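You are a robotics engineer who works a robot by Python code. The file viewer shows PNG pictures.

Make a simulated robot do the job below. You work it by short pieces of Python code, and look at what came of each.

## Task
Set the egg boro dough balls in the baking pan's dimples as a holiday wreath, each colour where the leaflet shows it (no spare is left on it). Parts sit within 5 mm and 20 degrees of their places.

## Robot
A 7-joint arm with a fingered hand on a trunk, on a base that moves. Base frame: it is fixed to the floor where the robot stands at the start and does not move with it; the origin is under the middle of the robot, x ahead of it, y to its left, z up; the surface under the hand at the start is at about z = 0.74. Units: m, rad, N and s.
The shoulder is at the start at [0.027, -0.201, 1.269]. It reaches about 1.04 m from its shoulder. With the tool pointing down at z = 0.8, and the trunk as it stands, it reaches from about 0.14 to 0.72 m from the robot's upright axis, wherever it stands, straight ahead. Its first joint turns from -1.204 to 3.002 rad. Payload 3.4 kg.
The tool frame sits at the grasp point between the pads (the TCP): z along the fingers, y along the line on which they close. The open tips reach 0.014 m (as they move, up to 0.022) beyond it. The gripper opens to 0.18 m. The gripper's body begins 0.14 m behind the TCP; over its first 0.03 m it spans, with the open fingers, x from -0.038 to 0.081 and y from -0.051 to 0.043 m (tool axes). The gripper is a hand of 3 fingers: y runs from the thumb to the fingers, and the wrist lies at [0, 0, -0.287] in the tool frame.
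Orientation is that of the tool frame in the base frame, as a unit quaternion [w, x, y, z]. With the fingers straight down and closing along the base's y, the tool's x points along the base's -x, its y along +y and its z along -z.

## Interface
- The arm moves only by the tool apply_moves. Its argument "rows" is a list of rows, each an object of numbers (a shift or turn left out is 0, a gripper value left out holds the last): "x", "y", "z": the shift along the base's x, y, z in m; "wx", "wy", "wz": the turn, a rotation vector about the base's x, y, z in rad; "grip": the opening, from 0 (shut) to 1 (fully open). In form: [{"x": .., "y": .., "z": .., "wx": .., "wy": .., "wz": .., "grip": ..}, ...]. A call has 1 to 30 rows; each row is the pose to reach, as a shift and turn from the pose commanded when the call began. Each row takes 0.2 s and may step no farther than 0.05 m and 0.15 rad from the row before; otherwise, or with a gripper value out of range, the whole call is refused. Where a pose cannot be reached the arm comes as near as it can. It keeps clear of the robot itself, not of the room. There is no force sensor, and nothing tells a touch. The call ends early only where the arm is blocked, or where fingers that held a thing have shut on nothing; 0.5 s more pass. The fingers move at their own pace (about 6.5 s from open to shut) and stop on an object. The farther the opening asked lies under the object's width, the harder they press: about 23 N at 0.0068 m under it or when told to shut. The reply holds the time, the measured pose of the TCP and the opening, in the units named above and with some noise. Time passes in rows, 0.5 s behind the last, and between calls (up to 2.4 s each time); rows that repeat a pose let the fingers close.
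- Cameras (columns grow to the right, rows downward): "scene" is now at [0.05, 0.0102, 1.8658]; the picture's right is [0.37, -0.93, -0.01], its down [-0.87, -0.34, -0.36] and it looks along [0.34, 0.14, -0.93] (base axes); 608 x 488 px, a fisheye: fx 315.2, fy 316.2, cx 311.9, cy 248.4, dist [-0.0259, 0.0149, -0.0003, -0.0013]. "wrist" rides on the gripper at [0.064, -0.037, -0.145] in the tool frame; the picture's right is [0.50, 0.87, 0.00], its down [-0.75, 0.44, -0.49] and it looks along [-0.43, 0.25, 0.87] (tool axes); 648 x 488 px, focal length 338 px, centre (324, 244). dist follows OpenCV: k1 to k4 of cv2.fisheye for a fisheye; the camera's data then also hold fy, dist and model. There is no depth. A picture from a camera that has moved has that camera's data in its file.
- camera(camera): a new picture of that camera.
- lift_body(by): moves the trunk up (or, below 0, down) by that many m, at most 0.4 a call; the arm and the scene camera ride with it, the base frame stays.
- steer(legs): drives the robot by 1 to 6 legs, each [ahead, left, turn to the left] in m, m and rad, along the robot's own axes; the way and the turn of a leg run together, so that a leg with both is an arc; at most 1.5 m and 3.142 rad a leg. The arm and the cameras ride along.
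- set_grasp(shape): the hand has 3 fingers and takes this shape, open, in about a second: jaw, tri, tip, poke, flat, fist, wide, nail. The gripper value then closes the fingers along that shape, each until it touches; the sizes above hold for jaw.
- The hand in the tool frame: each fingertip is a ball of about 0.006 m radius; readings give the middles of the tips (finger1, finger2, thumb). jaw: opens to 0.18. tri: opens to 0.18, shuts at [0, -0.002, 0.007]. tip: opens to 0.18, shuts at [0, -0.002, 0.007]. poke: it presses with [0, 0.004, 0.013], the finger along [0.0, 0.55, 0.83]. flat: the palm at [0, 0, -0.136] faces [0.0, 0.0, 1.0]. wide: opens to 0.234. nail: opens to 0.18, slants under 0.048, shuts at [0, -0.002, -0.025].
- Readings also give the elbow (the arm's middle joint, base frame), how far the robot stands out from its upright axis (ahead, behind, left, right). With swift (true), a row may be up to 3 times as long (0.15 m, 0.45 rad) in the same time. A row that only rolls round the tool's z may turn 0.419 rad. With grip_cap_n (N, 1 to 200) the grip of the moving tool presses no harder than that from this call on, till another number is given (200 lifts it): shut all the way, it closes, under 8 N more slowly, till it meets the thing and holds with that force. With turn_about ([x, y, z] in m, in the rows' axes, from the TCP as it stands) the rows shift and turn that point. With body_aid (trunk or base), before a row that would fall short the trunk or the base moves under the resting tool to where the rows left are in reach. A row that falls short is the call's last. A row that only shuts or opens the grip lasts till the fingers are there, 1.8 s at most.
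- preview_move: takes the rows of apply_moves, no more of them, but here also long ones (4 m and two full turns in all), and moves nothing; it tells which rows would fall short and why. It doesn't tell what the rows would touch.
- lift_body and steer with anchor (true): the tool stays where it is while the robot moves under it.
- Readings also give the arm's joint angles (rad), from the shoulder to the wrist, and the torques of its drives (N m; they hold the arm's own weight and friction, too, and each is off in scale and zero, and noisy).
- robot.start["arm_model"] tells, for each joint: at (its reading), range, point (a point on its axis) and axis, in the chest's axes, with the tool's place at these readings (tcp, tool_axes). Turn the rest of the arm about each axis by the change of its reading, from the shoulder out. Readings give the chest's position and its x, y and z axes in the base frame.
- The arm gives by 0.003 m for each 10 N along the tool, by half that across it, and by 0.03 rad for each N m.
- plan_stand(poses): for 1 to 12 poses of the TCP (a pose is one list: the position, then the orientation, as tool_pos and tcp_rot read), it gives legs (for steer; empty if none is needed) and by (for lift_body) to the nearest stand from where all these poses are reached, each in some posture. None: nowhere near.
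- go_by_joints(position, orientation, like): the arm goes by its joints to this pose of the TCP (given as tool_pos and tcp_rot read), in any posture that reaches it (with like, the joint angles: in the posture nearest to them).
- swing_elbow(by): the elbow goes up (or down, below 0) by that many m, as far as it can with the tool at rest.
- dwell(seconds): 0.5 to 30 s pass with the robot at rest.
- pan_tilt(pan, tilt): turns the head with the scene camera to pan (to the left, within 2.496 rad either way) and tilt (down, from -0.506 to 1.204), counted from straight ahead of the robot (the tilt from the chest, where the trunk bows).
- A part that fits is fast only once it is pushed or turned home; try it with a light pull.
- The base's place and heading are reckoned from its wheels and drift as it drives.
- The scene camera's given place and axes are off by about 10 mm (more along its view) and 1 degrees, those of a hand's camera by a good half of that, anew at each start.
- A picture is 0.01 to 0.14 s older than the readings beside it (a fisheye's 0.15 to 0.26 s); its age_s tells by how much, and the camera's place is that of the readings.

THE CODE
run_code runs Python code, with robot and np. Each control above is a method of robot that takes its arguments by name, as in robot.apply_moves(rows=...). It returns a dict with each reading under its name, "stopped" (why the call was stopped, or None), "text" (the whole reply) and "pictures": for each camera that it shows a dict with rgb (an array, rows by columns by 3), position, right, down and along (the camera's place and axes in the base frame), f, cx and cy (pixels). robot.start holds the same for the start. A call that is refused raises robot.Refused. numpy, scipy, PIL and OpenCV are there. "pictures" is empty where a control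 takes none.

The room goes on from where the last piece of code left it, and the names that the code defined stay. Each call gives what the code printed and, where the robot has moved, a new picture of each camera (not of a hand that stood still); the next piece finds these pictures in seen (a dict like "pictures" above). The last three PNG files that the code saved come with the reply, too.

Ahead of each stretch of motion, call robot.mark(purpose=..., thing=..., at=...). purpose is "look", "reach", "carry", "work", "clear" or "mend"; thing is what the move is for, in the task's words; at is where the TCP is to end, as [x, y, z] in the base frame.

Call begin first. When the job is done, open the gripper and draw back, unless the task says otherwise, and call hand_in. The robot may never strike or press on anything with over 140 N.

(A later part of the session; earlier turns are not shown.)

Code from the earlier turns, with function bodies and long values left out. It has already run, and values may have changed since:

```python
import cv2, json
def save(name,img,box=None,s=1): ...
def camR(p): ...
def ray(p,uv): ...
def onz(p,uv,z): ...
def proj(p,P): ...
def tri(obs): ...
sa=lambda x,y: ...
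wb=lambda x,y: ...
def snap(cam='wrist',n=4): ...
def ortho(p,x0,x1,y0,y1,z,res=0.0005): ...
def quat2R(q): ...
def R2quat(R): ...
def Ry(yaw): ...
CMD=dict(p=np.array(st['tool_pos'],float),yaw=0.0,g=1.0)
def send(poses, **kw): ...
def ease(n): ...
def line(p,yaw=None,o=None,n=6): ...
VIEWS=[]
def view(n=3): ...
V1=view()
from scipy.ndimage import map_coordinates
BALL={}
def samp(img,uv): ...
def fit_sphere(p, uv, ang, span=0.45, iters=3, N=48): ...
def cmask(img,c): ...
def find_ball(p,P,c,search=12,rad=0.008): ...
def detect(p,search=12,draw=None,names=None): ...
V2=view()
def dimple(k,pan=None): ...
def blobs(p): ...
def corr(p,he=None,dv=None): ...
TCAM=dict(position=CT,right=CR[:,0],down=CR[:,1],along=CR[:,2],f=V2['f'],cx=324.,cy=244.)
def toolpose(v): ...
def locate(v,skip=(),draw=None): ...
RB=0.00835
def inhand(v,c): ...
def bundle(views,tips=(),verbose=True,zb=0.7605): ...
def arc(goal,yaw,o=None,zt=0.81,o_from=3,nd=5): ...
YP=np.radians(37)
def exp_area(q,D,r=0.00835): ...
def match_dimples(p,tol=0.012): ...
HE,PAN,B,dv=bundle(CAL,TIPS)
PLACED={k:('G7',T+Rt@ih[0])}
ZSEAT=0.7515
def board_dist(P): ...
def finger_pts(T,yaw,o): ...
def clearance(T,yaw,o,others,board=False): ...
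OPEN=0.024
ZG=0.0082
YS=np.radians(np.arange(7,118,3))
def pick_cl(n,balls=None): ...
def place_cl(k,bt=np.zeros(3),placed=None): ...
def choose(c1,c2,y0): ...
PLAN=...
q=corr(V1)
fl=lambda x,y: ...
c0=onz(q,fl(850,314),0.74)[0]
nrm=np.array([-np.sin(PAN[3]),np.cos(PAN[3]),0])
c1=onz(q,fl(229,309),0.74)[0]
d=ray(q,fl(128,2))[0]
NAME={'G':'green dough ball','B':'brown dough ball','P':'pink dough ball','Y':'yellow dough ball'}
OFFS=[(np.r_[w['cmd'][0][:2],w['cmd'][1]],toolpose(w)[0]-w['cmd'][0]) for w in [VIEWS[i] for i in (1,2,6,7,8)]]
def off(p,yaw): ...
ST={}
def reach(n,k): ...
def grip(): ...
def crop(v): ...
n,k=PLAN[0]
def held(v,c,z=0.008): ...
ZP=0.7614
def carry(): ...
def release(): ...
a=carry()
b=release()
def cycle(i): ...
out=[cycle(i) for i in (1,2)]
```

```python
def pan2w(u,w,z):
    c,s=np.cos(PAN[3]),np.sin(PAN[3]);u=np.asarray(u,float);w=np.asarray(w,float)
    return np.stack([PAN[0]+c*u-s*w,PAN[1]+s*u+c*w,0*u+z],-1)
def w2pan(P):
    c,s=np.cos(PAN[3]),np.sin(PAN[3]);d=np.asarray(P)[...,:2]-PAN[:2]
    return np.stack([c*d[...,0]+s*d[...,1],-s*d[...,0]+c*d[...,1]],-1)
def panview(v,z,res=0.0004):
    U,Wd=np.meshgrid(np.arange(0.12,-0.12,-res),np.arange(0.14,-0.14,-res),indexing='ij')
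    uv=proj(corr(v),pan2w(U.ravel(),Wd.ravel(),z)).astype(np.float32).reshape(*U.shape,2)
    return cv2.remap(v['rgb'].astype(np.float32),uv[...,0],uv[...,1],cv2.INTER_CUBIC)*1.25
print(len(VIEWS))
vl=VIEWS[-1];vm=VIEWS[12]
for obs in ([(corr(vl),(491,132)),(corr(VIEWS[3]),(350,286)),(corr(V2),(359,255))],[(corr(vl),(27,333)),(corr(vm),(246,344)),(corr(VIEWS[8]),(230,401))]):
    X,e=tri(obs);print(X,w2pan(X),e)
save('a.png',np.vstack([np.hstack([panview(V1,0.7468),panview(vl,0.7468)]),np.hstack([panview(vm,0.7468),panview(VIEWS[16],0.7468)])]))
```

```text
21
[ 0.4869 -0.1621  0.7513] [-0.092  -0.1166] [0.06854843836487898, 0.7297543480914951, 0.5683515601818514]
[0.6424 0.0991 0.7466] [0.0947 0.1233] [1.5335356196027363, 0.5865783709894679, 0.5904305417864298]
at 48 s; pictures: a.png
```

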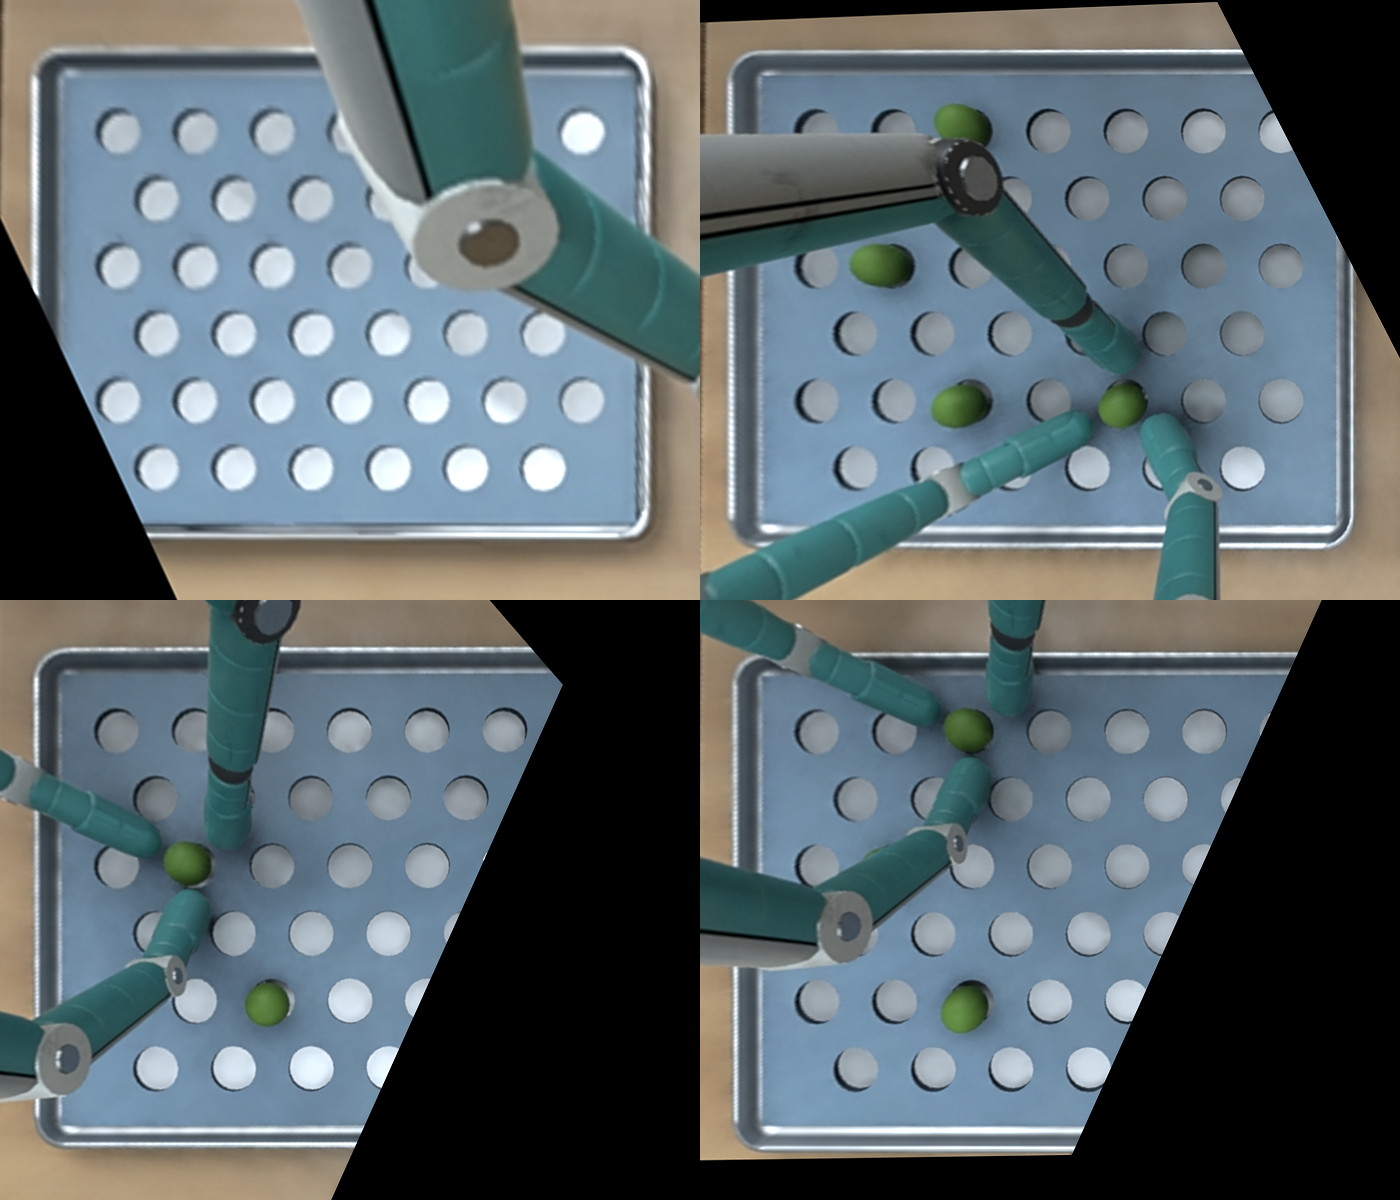

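```python
def rim_cl(T,yaw,o):
    P,R=finger_pts(T,yaw,o);uw=abs(w2pan(P))
    d=np.minimum(abs(uw[:,0]-0.095),abs(uw[:,1]-0.1195))
    return (np.hypot(d,P[:,2]-0.752)-R-0.0025).min()
def place_cl(k,bt=np.zeros(3),placed=None):
    placed=placed if placed is not None else [P for m,P in PLACED.values()]
    out=[]
    for y in YS:
        T=dimple(k)-Ry(y).apply(bt);T[2]=0.7612
        out.append(min(clearance(T,y,OPEN,placed),rim_cl(T,y,OPEN)))
    return np.array(out)
def blobs(p):
    img=p['rgb'].astype(np.float32)
    h=cv2.cvtColor(np.clip(img,0,255).astype(np.uint8),cv2.COLOR_RGB2HSV).astype(int)
    blue=((h[...,0]>98)&(h[...,0]<115)&(h[...,1]>55)).astype(np.uint8)
    n,lab,stt,cen=cv2.connectedComponentsWithStats(1-blue,connectivity=4)
    out=[]
    for i in range(1,n):
        a=stt[i,4]
        if not 20<a<1900: continue
        m=(lab==i).astype(np.uint8)
        if np.percentile(h[...,1][m>0],85)>62 or np.median(h[...,1][m>0])>48: continue
        ring=(cv2.dilate(m,np.ones((9,9)))-cv2.dilate(m,np.ones((5,5))))>0
        if blue[ring].mean()<0.9: continue
        bg=np.median(img[ring],0);F=img[...,0]-img[...,2]*bg[0]/bg[2]
        fg=np.percentile(F[m>0],40)
        if fg<8: continue
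        w=np.clip(F/fg*2-0.5,0,1)*cv2.dilate(m,np.ones((3,3)))
        yy,xx=np.nonzero(w);ww=w[yy,xx]
        out.append((np.array([(xx*ww).sum(),(yy*ww).sum()])/ww.sum(),ww.sum()))
    return out
for v in (VIEWS[11],VIEWS[15],VIEWS[19]):
    a=toolpose(v)[0];print(locate(v)[0]-a,v['fit'])
def simplan(i0):
    bb=dict(BALL);pl=[P for m,P in PLACED.values()];y0=CMD['yaw']
    for n,k_ in PLAN[i0:]:
        c1,c2=pick_cl(n,bb),place_cl(k_,placed=pl);i,j=choose(c1,c2,y0);y0=YS[j]
        print(n,k_,round(np.degrees(YS[i])),round(c1[i]*1000,1),round(np.degrees(YS[j])),round(c2[j]*1000,1))
        bb.pop(n);pl.append(np.r_[dimple(k_)[:2],ZSEAT])
simplan(3)
G=BALL['G0']+[0,0,ZG];d=G-CMD['p']
t=robot.preview_move(rows=[dict(x=d[0],y=d[1],z=0.05),dict(x=d[0],y=d[1],z=d[2])])['text'];print(t)
assert t.startswith('every row')
save('b.png',cycle(3))
```

```text
[-0.0001 -0.0001 -0.0005] (0, 18, 0.14)
[ 0.     -0.     -0.0004] (0, 19, 0.11)
[-0.0002 -0.0002 -0.0002] (0, 19, 0.15)
G0 (0, 3) 94 5.5 31 4.0
G1 (1, 4) 31 6.3 31 15.1
G3 (2, 5) 61 5.3 61 10.6
B1 (1, 1) 58 5.5 37 2.1
B2 (3, 4) 37 16.0 37 2.2
P0 (3, 1) 37 10.6 97 3.0
P1 (0, 4) 85 5.2 31 4.3
P2 (4, 3) 31 35.6 37 2.9
P3 (5, 2) 37 12.1 100 2.4
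P5 (5, 3) 97 8.8 97 2.2
Y0 (0, 0) 22 59.8 22 3.6
Y2 (4, 0) 19 28.1 19 4.4
Y3 (2, 3) 19 41.1 19 17.2
Y4 (4, 6) 19 16.4 55 4.3
Y1 (0, 6) 55 -6.6 55 3.6
every row is in reach
fingertips at the last pose, as now bent (base frame): [[0.663, -0.322, 0.75], [0.66, -0.29, 0.749], [0.689, -0.304, 0.75]]
reach G0 yaw 94 fit (7, 5, 0.44) off [-0.0019  0.0031  0.001 ] err [-0.0022 -0.001   0.0001] tool [0.0014 0.0019 0.0071] moved [-0.0006  0.0004  0.    ] tq [19.07, 4.68, 9.37, 2.54]
grip 0.0133 [[0.0115, 0.0061, 0.0075], [-0.0103, 0.0066, 0.0075], [0.0001, -0.0121, 0.0075]] ball [0.0003 0.0005 0.0099] (array([314.9013, 233.0778]), np.float64(0.04511359119785592), np.float64(0.5625)) tq [19.46, 3.81, 9.7, 1.94]
carry (0, 3) yaw 31 cl 4.4 fit (0, 23, 0.1) off [-0.0028  0.0014  0.0013] err [0.0001 0.0011 0.0003] tool [ 0.0078 -0.0034 -0.0045] open 0.0132 tq [18.95, 0.21, 10.03, 3.81]
release 58.7 0.0233 ball-dimple [-0.0004 -0.0009  0.0057] by size [-0.0021 -0.0038  0.0124]
at 59 s; pictures: scene, wrist, b.png
```

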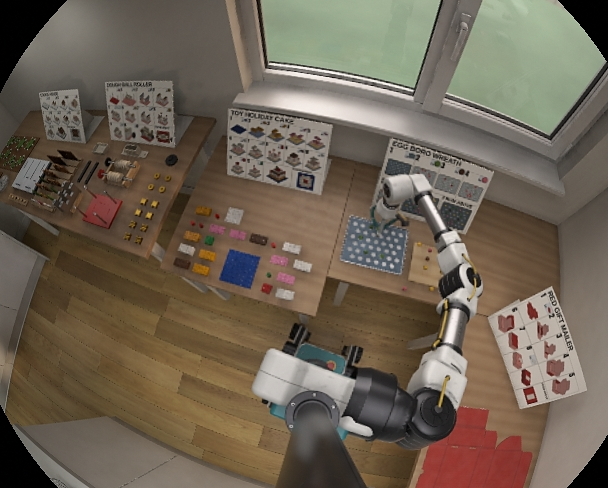

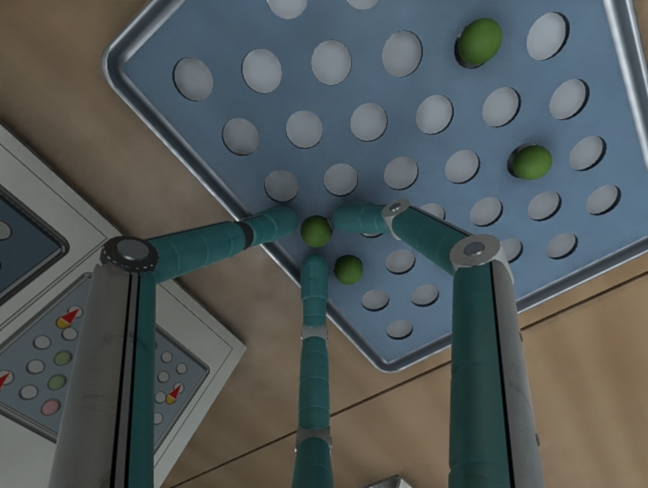

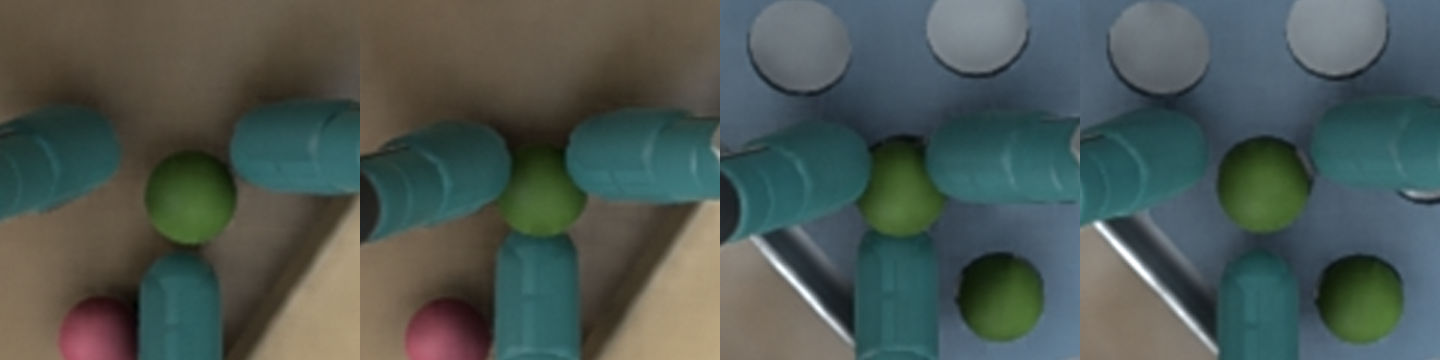

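```python
def carry():
    n,k=ST['n'],ST['k'];bt,ih0=held(VIEWS[-1],n[0],0.0084);D=dimple(k)
    c=place_cl(k,bt);j=(-np.minimum(c,0.004)*1000+0.6*abs(YS-CMD['yaw'])+0.15*abs(YS-YP)).argmin();yaw=YS[j]
    G=D-Ry(yaw).apply(bt);G[2]=ZP
    robot.mark(purpose='carry',thing=NAME[n[0]],at=G.tolist())
    BALL.pop(n,None)
    r=send(arc(G-off(G,yaw),yaw,nd=6));assert not r['stopped']
    v=view(2);T,Rt=locate(v);OFFS.append((np.r_[CMD['p'][:2],yaw],T-CMD['p']))
    b2,ih=held(v,n[0],0.0084);e=T+Rt@bt-D;ST['err']=np.r_[-e[:2],ZP-T[2]];ST['T']=T
    print('carry',k,'yaw',round(np.degrees(yaw)),'cl',round(c[j]*1000,1),'fit',v['fit'],'off',T-CMD['p'],'err',ST['err'],'slip',b2-bt,'open',r['opening'],'tq',r['joint torques'][:4])
    assert np.linalg.norm(b2-bt)<0.002
    return v
out=[cycle(i) for i in (4,5)]
save('b.png',np.vstack(out))
```

```text
reach G1 yaw 31 fit (8, 6, 0.21) off [-0.0022  0.0023 -0.0006] err [ 0.0004 -0.0005  0.0012] tool [-0.0003 -0.0006  0.0074] moved [0.     0.0001 0.    ] tq [16.97, 6.36, 11.35, 3.1]
grip 0.0134 [[0.0108, 0.0062, 0.0072], [-0.0112, 0.0065, 0.0071], [0.0003, -0.0124, 0.0065]] ball [-0.0001  0.0003  0.0097] (array([314.2797, 233.7508]), np.float64(0.045135093415360705), np.float64(0.625)) tq [17.63, 5.42, 11.06, 2.66]
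carry (1, 4) yaw 31 cl 14.0 fit (0, 24, 0.1) off [-0.002   0.0012  0.0004] err [-0.0011  0.0004  0.001 ] slip [ 0.0006 -0.0003  0.    ] open 0.0135 tq [18.66, 0.36, 11.36, 3.83]
release 70.1 0.0232 ball-dimple [ 0.0008 -0.0008  0.0057] by size [ 0.001  -0.0004  0.0049]
reach G3 yaw 61 fit (8, 9, 0.28) off [-0.0016  0.0015  0.0001] err [-0.0008  0.0003  0.0002] tool [0.     0.0009 0.0082] moved [-0. -0.  0.] tq [15.87, 5.97, 12.36, 2.3]
grip 0.0137 [[0.0116, 0.0053, 0.0077], [-0.0108, 0.0064, 0.0065], [-0.0003, -0.0132, 0.0069]] ball [-0.0011  0.0011  0.0109] (array([314.6243, 234.7458]), np.float64(0.04472171271648652), np.float64(0.4166666666666667)) tq [15.93, 5.65, 11.94, 2.71]
carry (2, 5) yaw 61 cl 11.0 fit (0, 15, 0.09) off [-0.0028  0.0002  0.0015] err [-0.0001  0.0013 -0.0003] slip [0.0002 0.0003 0.    ] open 0.0137 tq [18.38, 1.92, 11.78, 4.29]
release 79.5 0.0251 ball-dimple [-0.0009 -0.0008  0.0057] by size [-0.0009 -0.0009  0.006 ]
at 79 s; pictures: scene, wrist, b.png
```

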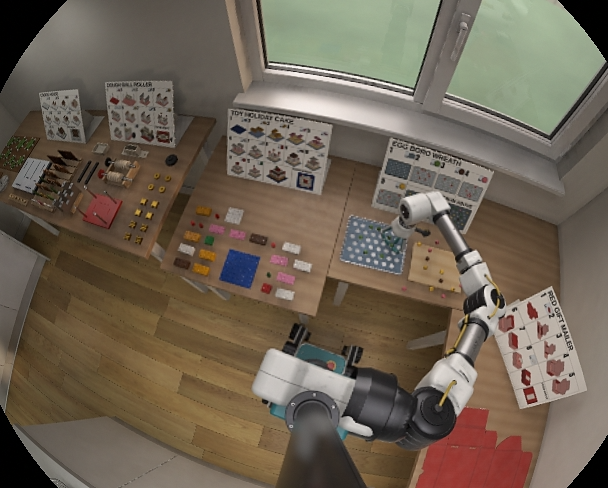

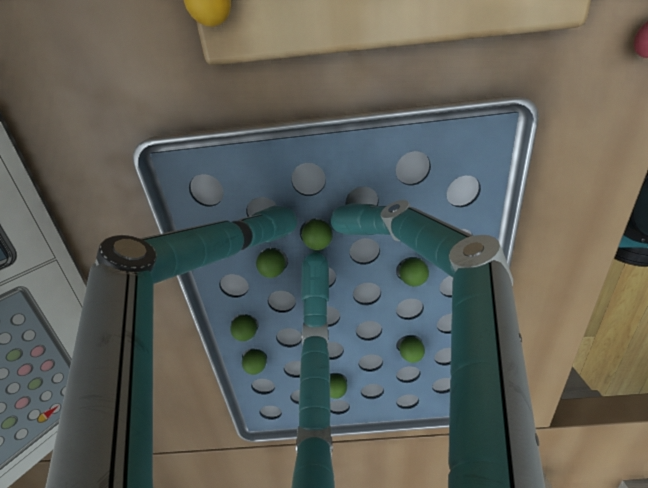

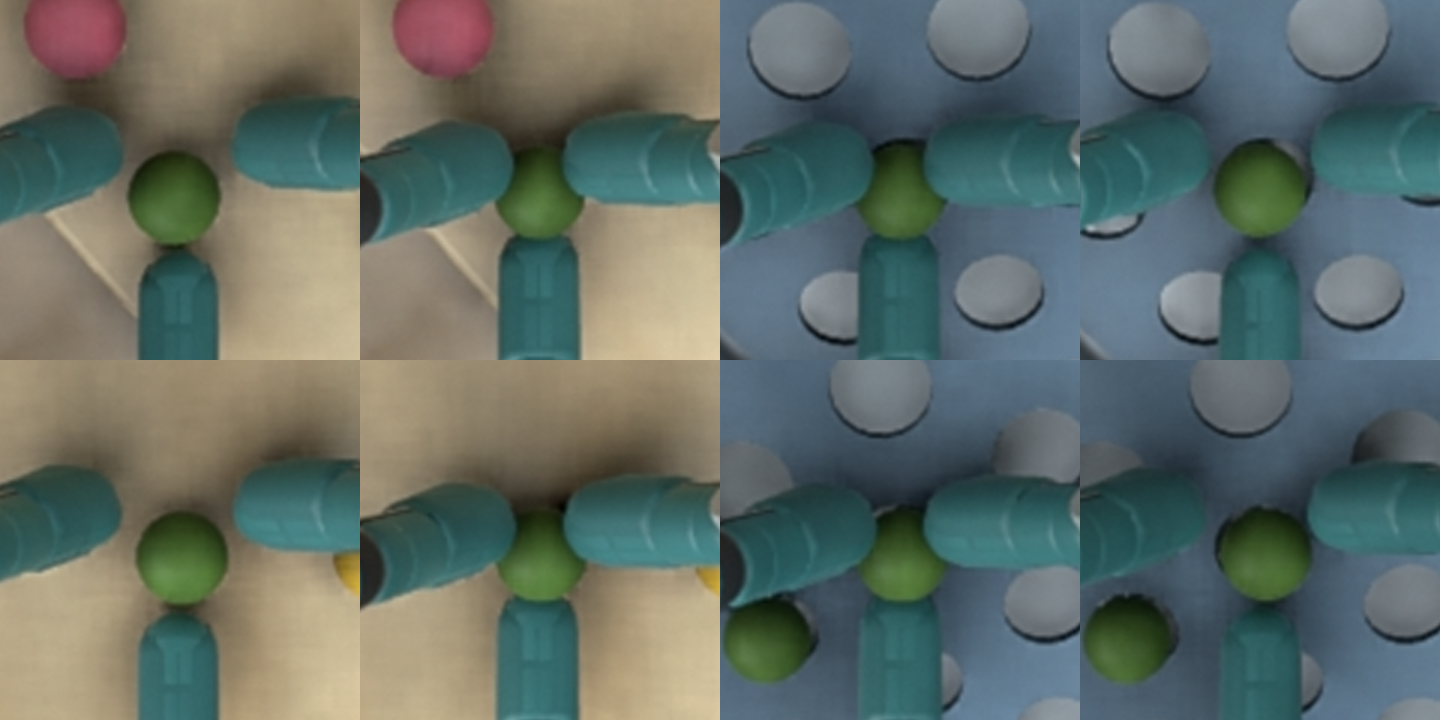

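```python
def cmask(img,c):
    h=cv2.cvtColor(np.clip(img,0,255).astype(np.uint8),cv2.COLOR_RGB2HSV).astype(int);H,S,V=h[...,0],h[...,1],h[...,2]
    if c=='G': return (H>35)&(H<68)&(S>75)
    if c=='Y': return (H>15)&(H<30)&(S>140)&(V>60)
    if c=='P': return ((H>160)|(H<2))&(S>70)&(V>65)
    if c=='B': return ((H<16)|(H>165))&(V<85)&(S>40)
out=[cycle(i) for i in (6,7)]
save('b.png',np.vstack(out))
```

```text
reach B1 yaw 58 fit (6, 16, 0.19) off [-0.0016  0.0007  0.0014] err [-0.0009  0.0008 -0.0009] tool [-0.0008  0.0015  0.0103] moved [-0.0001  0.0001  0.    ] tq [16.56, 4.79, 12.4, 2.99]
grip 0.0126 [[0.0096, 0.0058, 0.007], [-0.011, 0.0062, 0.0067], [0.0005, -0.0123, 0.0067]] ball [-0.0009  0.0001  0.0106] (array([313.2196, 233.9825]), np.float64(0.04486841591385888), np.float64(0.6458333333333334)) tq [16.67, 4.35, 12.78, 3.13]
carry (1, 1) yaw 37 cl 2.2 fit (0, 16, 0.11) off [-0.0029  0.0005  0.002 ] err [-0.0003  0.0009 -0.0004] slip [-0.0002 -0.      0.    ] open 0.0137 tq [19.82, -1.21, 11.01, 3.96]
release 88.7 0.0249 ball-dimple [ 0.     -0.001   0.0057] by size [ 0.0004 -0.0002  0.004 ]
reach B2 yaw 37 fit (7, 7, 0.15) off [-0.0025  0.0009  0.0003] err [ 0.0006 -0.0002 -0.0003] tool [-0.0012 -0.0001  0.0104] moved [ 0.     -0.0001  0.    ] tq [13.32, 8.35, 12.65, 2.96]
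grip 0.0139 [[0.0108, 0.0065, 0.007], [-0.011, 0.0068, 0.0067], [0.0, -0.0119, 0.0082]] ball [-0.0009  0.0007  0.011 ] (array([314.198 , 234.1861]), np.float64(0.04474746851004067), np.float64(0.6666666666666666)) tq [13.45, 7.19, 12.58, 2.55]
carry (3, 4) yaw 97 cl 2.7 fit (0, 15, 0.18) off [-0.0035  0.0013  0.0019] err [ 0.0002 -0.0003 -0.0002] slip [-0.0001 -0.0002  0.    ] open 0.0146 tq [18.03, 1.06, 12.84, 2.66]
release 99.9 0.0242 ball-dimple [0.0007 0.0006 0.0057] by size [0.0002 0.0013 0.004 ]
at 100 s; pictures: scene, wrist, b.png
```

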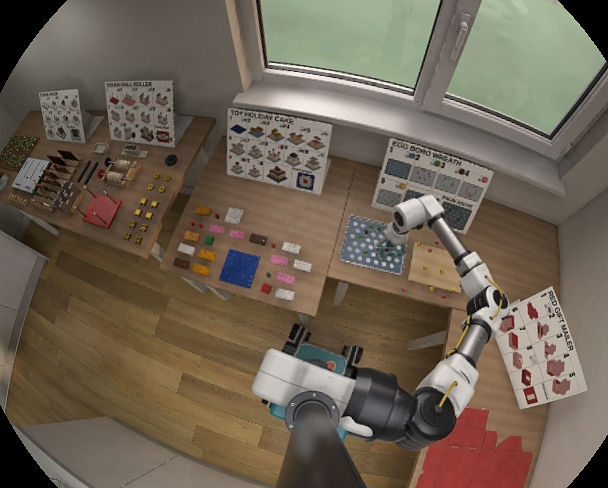

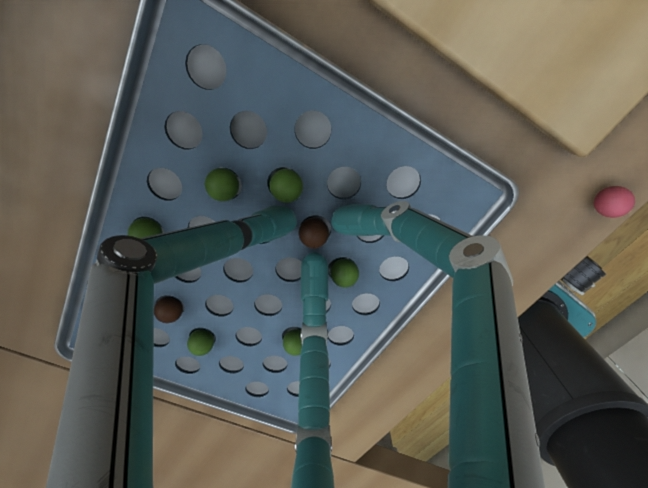

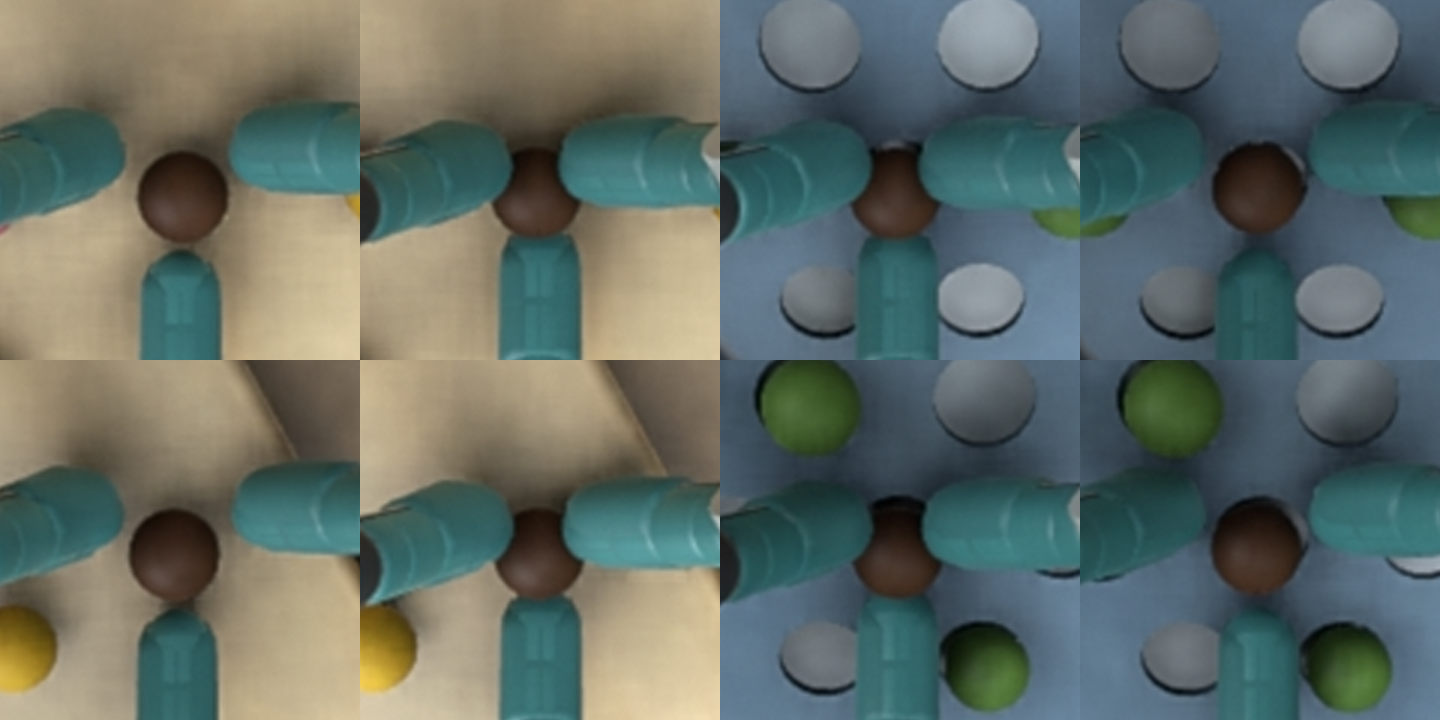

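```python
simplan(8)
out=[cycle(i) for i in (8,9)]
save('b.png',np.vstack(out))
```

```text
P0 (3, 1) 97 21.4 97 3.0
P1 (0, 4) 85 5.2 31 4.0
P2 (4, 3) 31 35.6 37 2.9
P3 (5, 2) 37 12.1 100 2.4
P5 (5, 3) 97 8.8 97 2.2
Y0 (0, 0) 22 59.8 22 3.6
Y2 (4, 0) 19 28.1 19 4.4
Y3 (2, 3) 19 41.1 19 16.3
Y4 (4, 6) 19 16.4 55 4.3
Y1 (0, 6) 55 -6.6 55 3.6
reach P0 yaw 97 fit (4, 9, 0.18) off [-0.0028  0.0025  0.0006] err [ 0.0002 -0.0005  0.0005] tool [ 0.0008 -0.0003  0.0072] moved [-0.0002  0.0001  0.    ] tq [17.63, 3.77, 11.55, 2.57]
grip 0.0146 [[0.0116, 0.0067, 0.0068], [-0.0097, 0.0058, 0.0074], [-0.0006, -0.0113, 0.0072]] ball [-0.0132  0.0078  0.0363] (array([314.9745, 235.5553]), np.float64(0.038739754484346065), np.float64(0.4791666666666667)) tq [18.19, 3.64, 11.91, 2.66]
Traceback (most recent call last):
  File "code25", line 3, in <module>
    out=[cycle(i) for i in (8,9)]
         ~~~~~^^^
  File "code20", line 4, in cycle
    vs=[reach(n,k),grip(),carry(),release()]
                   ~~~~^^
  File "code18", line 32, in grip
    assert 0.007<r['opening']<0.02 and np.linalg.norm(ih[0][:2])<0.006
           ^^^^^^^^^^^^^^^^^^^^^^^^^^^^^^^^^^^^^^^^^^^^^^^^^^^^^^^^^^^
AssertionError
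at 104 s; pictures: scene, wrist
```

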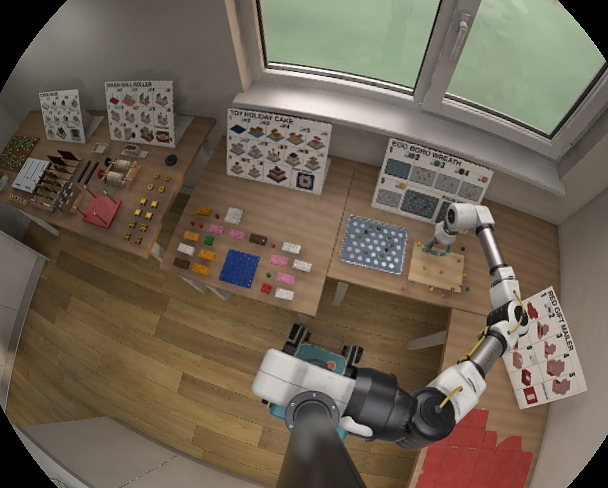

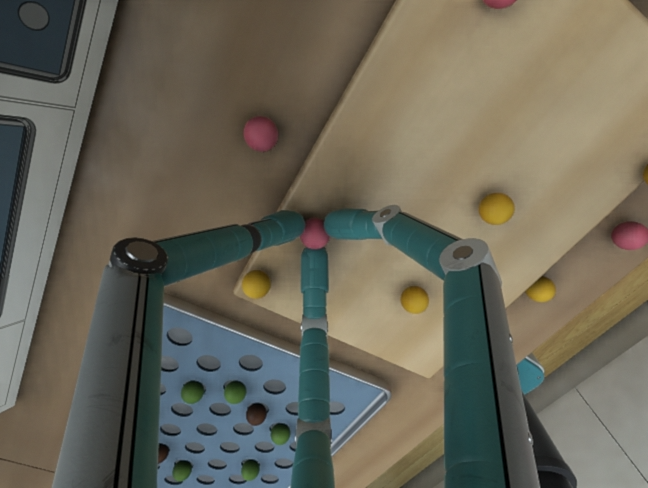

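```python
from scipy.ndimage import gaussian_filter
def inhand(v,c,z=0.0085):
    # circle of known size: maximise the colour step across its outline
    t=corr(TCAM);img=v['rgb'].astype(np.float32)
    uv0=proj(t,[0,0,z])[0];ang=RB/np.linalg.norm(np.array([0,0,z])-t['position']);rp=ang*t['f']
    m=cmask(img,c);g=cv2.GaussianBlur(m.astype(np.float32),(0,0),rp*0.55)
    yy,xx=np.mgrid[:488,:648];g[(xx-uv0[0])**2+(yy-uv0[1])**2>18**2]=0
    y,x=np.unravel_index(g.argmax(),g.shape)
    if g[y,x]<0.35: return None
    s=img.sum(2,keepdims=True)+30;feat=np.concatenate([img[...,:2]/s*600,(s/3)*0.3],2)
    col=feat[y-6:y+7,x-6:x+7].reshape(-1,3).mean(0)
    sim=np.clip(np.linalg.norm(feat-col,axis=2),0,None)
    hsv=cv2.cvtColor(np.clip(img,0,255).astype(np.uint8),cv2.COLOR_RGB2HSV)
    fing=((hsv[...,0]>78)&(hsv[...,0]<99)&(hsv[...,1]>70)).astype(np.float32)
    th=np.linspace(0,2*np.pi,90,endpoint=False);e=np.c_[np.cos(th),np.sin(th)]
    o=np.arange(-4,4.01,0.2);C=np.stack(np.meshgrid(x+o,y+o),-1).reshape(-1,2)
    def S(im,r): U=C[:,None]+r*e[None];return map_coordinates(im,[U[...,1],U[...,0]],order=1)
    a,b,f=S(sim,rp-1),S(sim,rp+1),S(sim,rp+3)
    step=np.clip((b-a)/(f+15),0,1)
    step*=1-S(fing,rp+2)*(e[:,1]<0.2)[None]   # the two near fingers hide the outline
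    sc=step.mean(1);uv=C[sc.argmax()]
    return onz(t,uv,z)[0],(uv,ang,round(float(sc.max()),2))
for v,c in [(VIEWS[-1],'P'),(VIEWS[-2],'P'),(VIEWS[-3],'B'),(VIEWS[-4],'B'),(VIEWS[-5],'B'),(VIEWS[-6],'B'),(VIEWS[10],'G'),(VIEWS[22],'G'),(VIEWS[23],'G')]:
    print(c,inhand(v,c))
print(VIEWS[-2]['balls']['P0'],VIEWS[-6]['balls']['B2'])
save('b.png',np.hstack([crop(VIEWS[-2]),crop(VIEWS[-1])]))
```

```text
P (array([0.0006, 0.0001, 0.0085]), (array([314.6, 233.6]), np.float64(0.04539968950754915), 0.27))
P (array([ 0.0002, -0.    ,  0.0085]), (array([314., 234.]), np.float64(0.04539968950754915), 0.4))
B (array([ 0.0012, -0.0002,  0.0085]), (array([314.6, 232.6]), np.float64(0.04539968950754915), 0.28))
B (array([ 0.0008, -0.0003,  0.0085]), (array([314., 233.]), np.float64(0.04539968950754915), 0.28))
B (array([0.0004, 0.0001, 0.0085]), (array([314.4, 234. ]), np.float64(0.04539968950754915), 0.21))
B (array([-0.0001, -0.0006,  0.0085]), (array([312.8, 234. ]), np.float64(0.04539968950754915), 0.25))
G (array([0.0002, 0.0007, 0.0085]), (array([315.2, 234.6]), np.float64(0.04539968950754915), 0.25))
G (array([ 0.0008, -0.    ,  0.0085]), (array([314.6, 233.2]), np.float64(0.04539968950754915), 0.26))
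G (array([0.0008, 0.0002, 0.0085]), (array([315. , 233.4]), np.float64(0.04539968950754915), 0.22))
(array([314.1446, 234.0901]), np.float64(0.045795495756690924), np.float64(0.8958333333333334)) (array([312.659 , 234.4433]), np.float64(0.044890735016590425), np.float64(0.9166666666666666))
at 104 s; pictures: b.png
```

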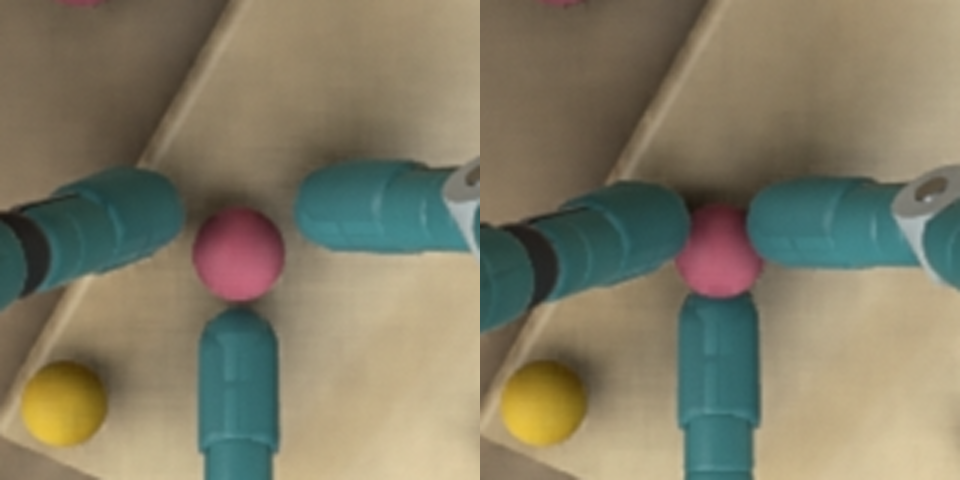

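```python
vs=[VIEWS[-2],VIEWS[-1],carry(),release()]
out=[np.hstack([crop(v)[60:420,60:420] for v in vs]),cycle(9)]
save('b.png',np.vstack(out))
```

```text
carry (3, 1) yaw 97 cl 2.6 fit (0, 15, 0.14) off [-0.0047  0.0011  0.002 ] err [ 0.001  0.    -0.   ] slip [-0.0003 -0.0003  0.    ] open 0.0141 tq [18.36, -0.5, 11.97, 3.73]
release 109.6 0.0245 ball-dimple [-0.0002 -0.0005  0.0057] by size [ 0.0002 -0.0011  0.0072]
reach P1 yaw 85 fit (2, 7, 0.07) off [-0.0033  0.0016  0.0003] err [0.0001 0.0016 0.0004] tool [-0.0019  0.0002  0.0085] moved [-0.0009  0.0007  0.    ] tq [19.34, 2.88, 9.61, 2.16]
grip 0.0153 [[0.0114, 0.0056, 0.0069], [-0.0098, 0.0055, 0.007], [0.0001, -0.0132, 0.0063]] ball [-0.0002 -0.0003  0.0085] (array([313.2, 234.4]), np.float64(0.04539968950754915), 0.26) tq [19.21, 3.42, 10.05, 2.7]
carry (0, 4) yaw 28 cl 4.7 fit (0, 19, 0.1) off [-0.0022  0.0009  0.0011] err [-0.0004  0.0003  0.0001] slip [0.0003 0.0002 0.    ] open 0.0149 tq [19.41, -0.33, 10.58, 3.71]
release 120.0 0.0243 ball-dimple [-0.0008 -0.0004  0.0057] by size [-0.0012 -0.0009  0.0069]
at 120 s; pictures: scene, wrist, b.png
```

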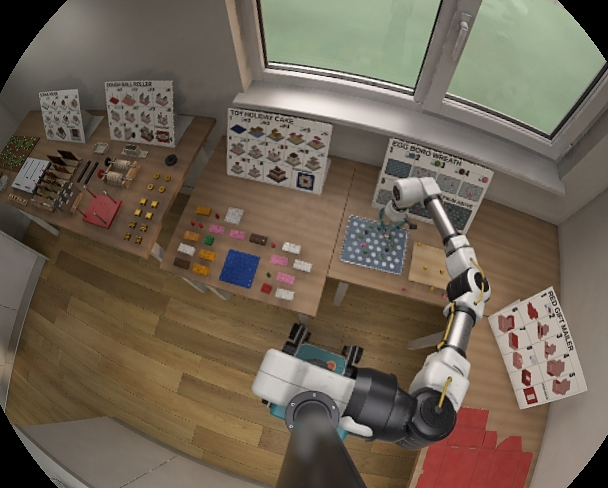

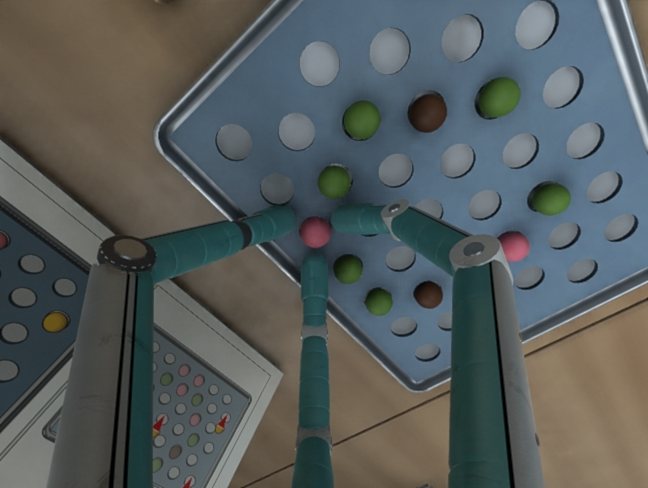

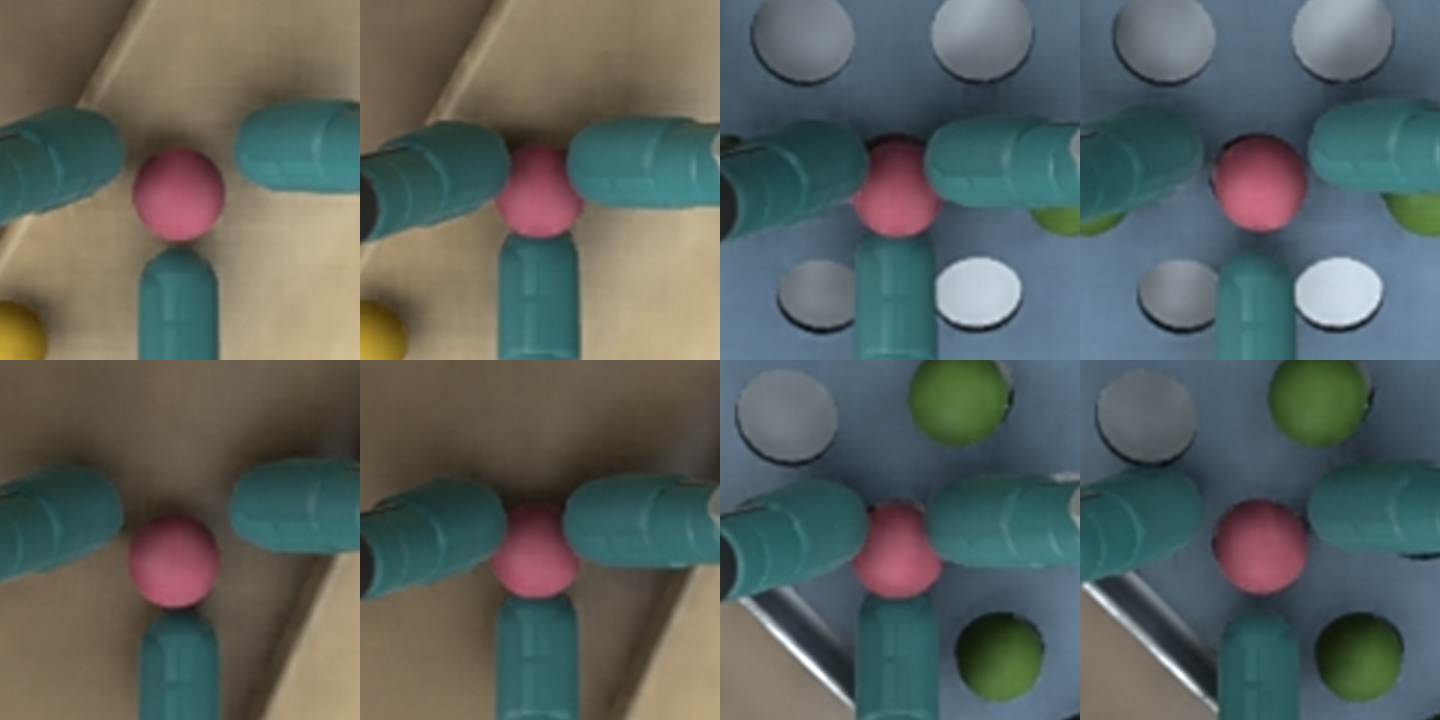

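```python
PLAN[11]=('P4',(5,2));simplan(10)
assert pick_cl('P4').max()>0.005
out=[];VI={}
for i in (10,11,12):
    VI[PLAN[i][0]]=len(VIEWS);out.append(cycle(i))
save('b.png',np.vstack(out))
save('a.png',np.hstack([VIEWS[VI['P2']]['rgb'],VIEWS[VI['P4']]['rgb']])*1.2)
```

```text
P2 (4, 3) 28 36.6 37 2.9
P4 (5, 2) 25 5.2 100 2.4
P5 (5, 3) 97 8.8 97 2.2
Y0 (0, 0) 22 59.8 22 3.6
Y2 (4, 0) 19 28.1 19 4.4
Y3 (2, 3) 19 41.1 19 16.3
Y4 (4, 6) 19 8.7 55 4.3
Y1 (0, 6) 55 -6.6 55 3.6
reach P2 yaw 28 fit (6, 4, 0.25) off [-0.0013  0.0015  0.0006] err [-0.0005  0.0002 -0.0008] tool [0.0006 0.0003 0.0085] moved [ 0.0002 -0.0002  0.    ] tq [17.38, 6.37, 11.56, 3.08]
grip 0.0144 [[0.0112, 0.0058, 0.0072], [-0.0098, 0.0054, 0.0072], [0.0006, -0.0125, 0.0078]] ball [ 0.0012 -0.0011  0.0085] (array([313.2, 231.8]), np.float64(0.04539968950754915), 0.26) tq [16.58, 5.97, 10.96, 2.54]
carry (4, 3) yaw 34 cl 3.4 fit (0, 18, 0.09) off [-0.0024  0.0011  0.0015] err [-0.0006 -0.0001 -0.0003] slip [-0.0002 -0.      0.    ] open 0.0142 tq [17.02, 0.97, 12.13, 4.45]
release 131.9 0.0247 ball-dimple [0.0007 0.0004 0.0057] by size [ 0.0003 -0.0004  0.0075]
reach P4 yaw 25 fit (5, 2, 0.09) off [-0.0019  0.0019  0.0005] err [-0.0002 -0.0017 -0.0002] tool [ 0.0009 -0.0014  0.0085] moved [-0.0001 -0.0001  0.    ] tq [11.29, 10.38, 12.56, 2.96]
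grip 0.0126 [[0.0114, 0.0059, 0.0074], [-0.0099, 0.0064, 0.0068], [0.0009, -0.013, 0.0065]] ball [ 0.0008 -0.0006  0.0085] (array([313.6, 232.8]), np.float64(0.04539968950754915), 0.26) tq [11.36, 9.22, 12.44, 2.56]
carry (5, 2) yaw 97 cl 2.8 fit (0, 16, 0.16) off [-0.0036  0.0019  0.0011] err [-0.0003 -0.0008  0.0007] slip [-0.0006 -0.      0.    ] open 0.0131 tq [16.74, 0.94, 12.14, 3.89]
release 143.9 0.0229 ball-dimple [-0.0005  0.0014  0.0057] by size [-0.0006  0.0016  0.0053]
reach P5 yaw 97 fit (0, 3, 0.07) off [-0.0038  0.0022  0.0007] err [ 0.0002 -0.001   0.0001] tool [ 0.0008 -0.      0.0085] moved [-0.0004 -0.0001  0.    ] tq [13.23, 5.01, 12.28, 3.07]
grip 0.0141 [[0.01, 0.0063, 0.0068], [-0.0107, 0.0073, 0.0067], [0.0003, -0.012, 0.0068]] ball [-0.0011 -0.0002  0.0085] (array([312.6, 235.8]), np.float64(0.04539968950754915), 0.26) tq [13.24, 4.8, 12.52, 3.44]
carry (5, 3) yaw 100 cl 2.4 fit (0, 16, 0.13) off [-0.0041  0.0014  0.0013] err [0.0002 0.0001 0.0002] slip [ 0.0001 -0.0003  0.    ] open 0.015 tq [16.65, 1.29, 12.03, 3.64]
release 152.4 0.024 ball-dimple [0.0006 0.0001 0.0057] by size [ 0.001  -0.0004  0.0069]
at 152 s; pictures: scene, wrist, b.png, a.png
```

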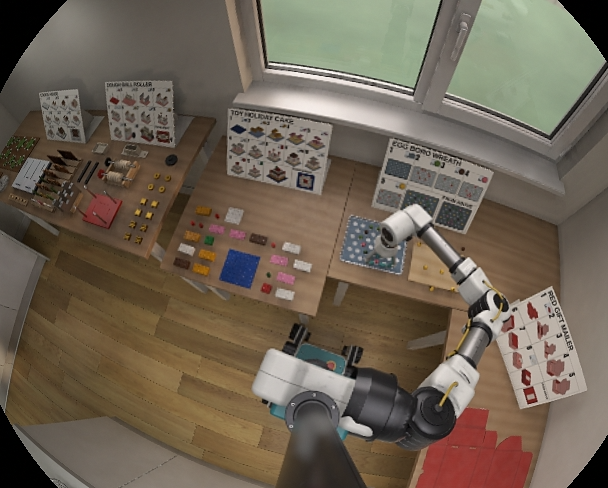

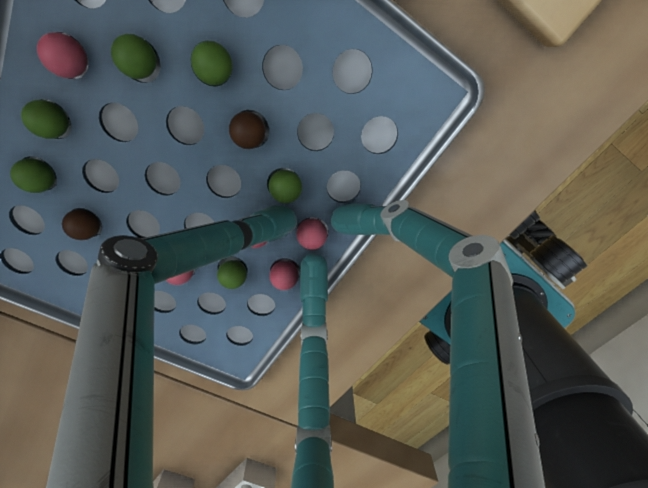

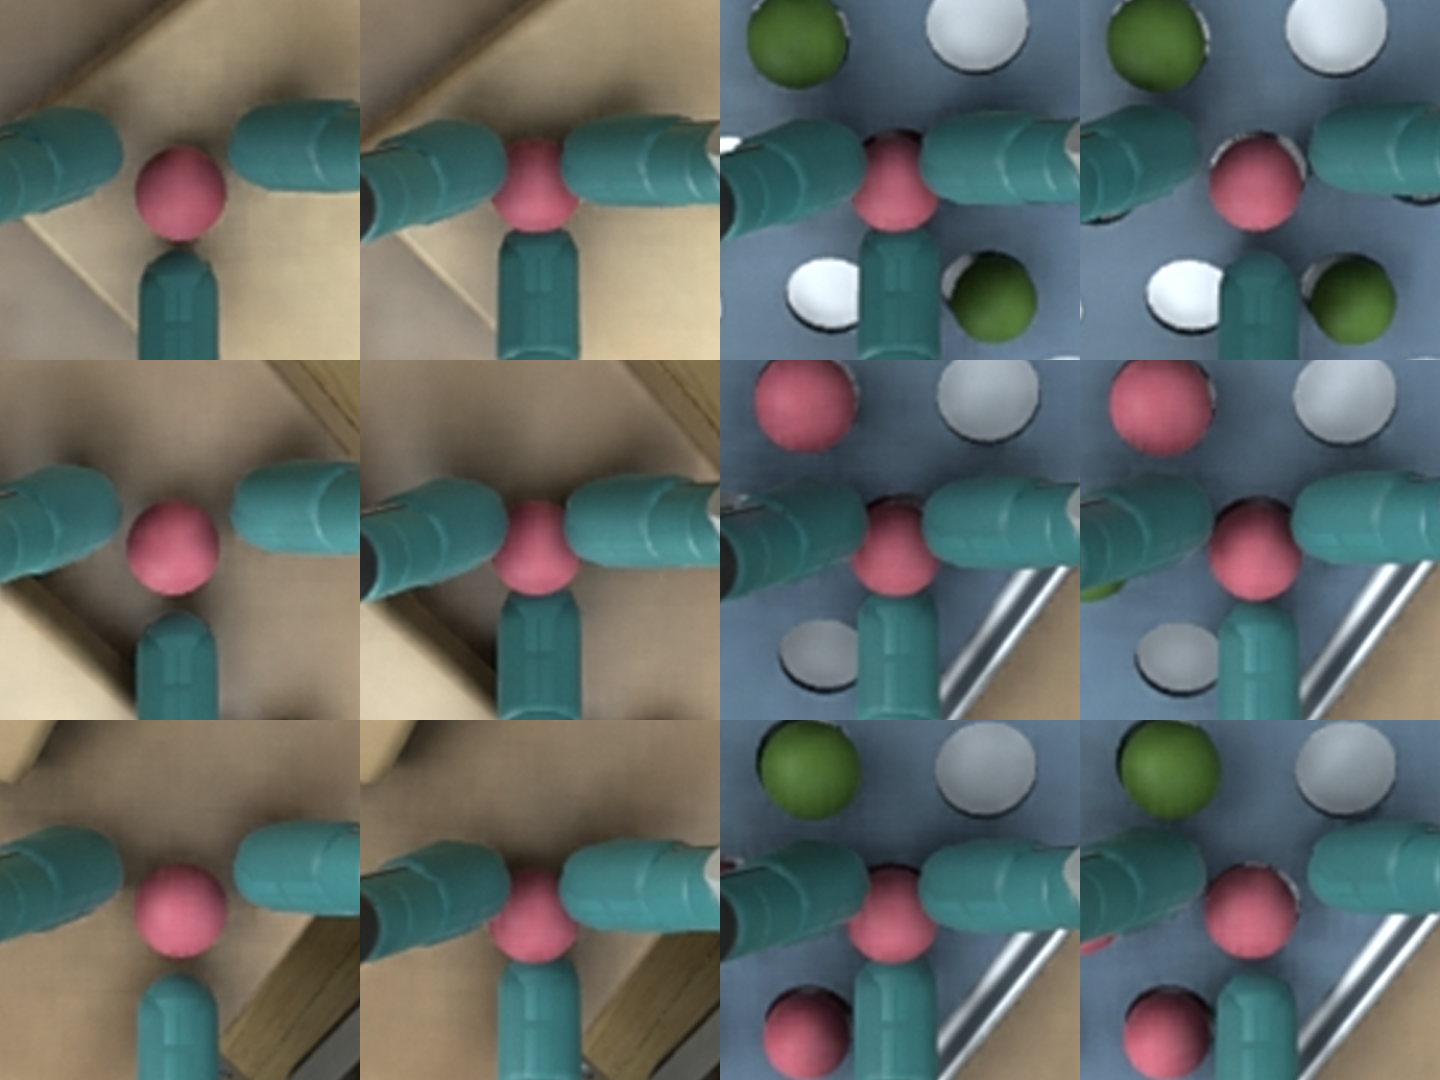

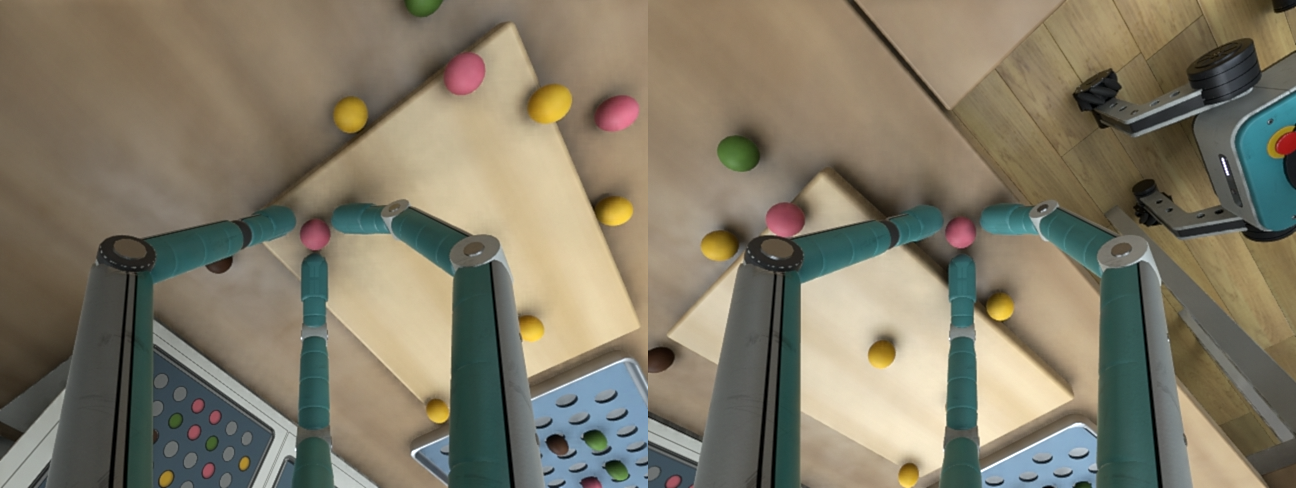

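```python
d=np.r_[dimple((0,0))[:2],0.76]-CMD['p'];wz=np.radians(22)-CMD['yaw']
t=robot.preview_move(rows=[dict(x=d[0]+0.004,y=d[1],z=0.05,wz=wz),dict(x=d[0]+0.004,y=d[1],z=d[2],wz=wz)])['text'];print(t)
assert t.startswith('every row')
out=[]
for i in (13,14):
    VI[PLAN[i][0]]=len(VIEWS);out.append(cycle(i))
save('b.png',np.vstack(out))
```

```text
every row is in reach
fingertips at the last pose, as now bent (base frame): [[0.604, 0.069, 0.754], [0.633, 0.08, 0.754], [0.628, 0.049, 0.754]]
reach Y0 yaw 22 fit (2, 8, 0.12) off [-0.002   0.0014  0.0001] err [ 0.0001 -0.0001  0.0004] tool [-0.0004  0.0001  0.0085] moved [-0.      0.0002  0.    ] tq [18.35, 3.87, 11.22, 3.55]
grip 0.0141 [[0.0099, 0.0062, 0.0068], [-0.0111, 0.0056, 0.0079], [-0.001, -0.0125, 0.007]] ball [-0.0003 -0.0001  0.0085] (array([313.4, 234.8]), np.float64(0.04539968950754915), 0.28) tq [18.22, 3.52, 11.45, 3.11]
carry (0, 0) yaw 19 cl 3.9 fit (0, 7, 0.08) off [-0.0026  0.0006  0.0013] err [-0.0005  0.0007  0.0005] slip [ 0.0003 -0.      0.    ] open 0.0137 tq [19.07, -1.87, 8.77, 4.79]
release 163.2 0.0227 ball-dimple [ 0.0003 -0.001   0.0057] by size [ 0.0001 -0.0012  0.0064]
reach Y2 yaw 19 fit (3, 9, 0.08) off [-0.0028  0.0015  0.0007] err [ 0.001  -0.0002 -0.0004] tool [-0.0009 -0.0005  0.0085] moved [0.0002 0.0003 0.    ] tq [15.21, 6.04, 12.46, 3.8]
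grip 0.0128 [[0.0113, 0.0051, 0.0081], [-0.0113, 0.0059, 0.0072], [0.0004, -0.0106, 0.0078]] ball [-0.0001  0.0006  0.0085] (array([314.8, 235. ]), np.float64(0.04539968950754915), 0.27) tq [15.56, 5.66, 12.77, 2.98]
carry (4, 0) yaw 19 cl 4.9 fit (0, 9, 0.04) off [-0.0024  0.0002  0.0013] err [-0.0007  0.0011  0.0001] slip [-0.0001 -0.0001  0.    ] open 0.0127 tq [17.37, -1.85, 10.83, 5.0]
release 174.4 0.0234 ball-dimple [-0.0002 -0.0003  0.0057] by size [-0.0006 -0.0008  0.0069]
at 174 s; pictures: scene, wrist, b.png
```

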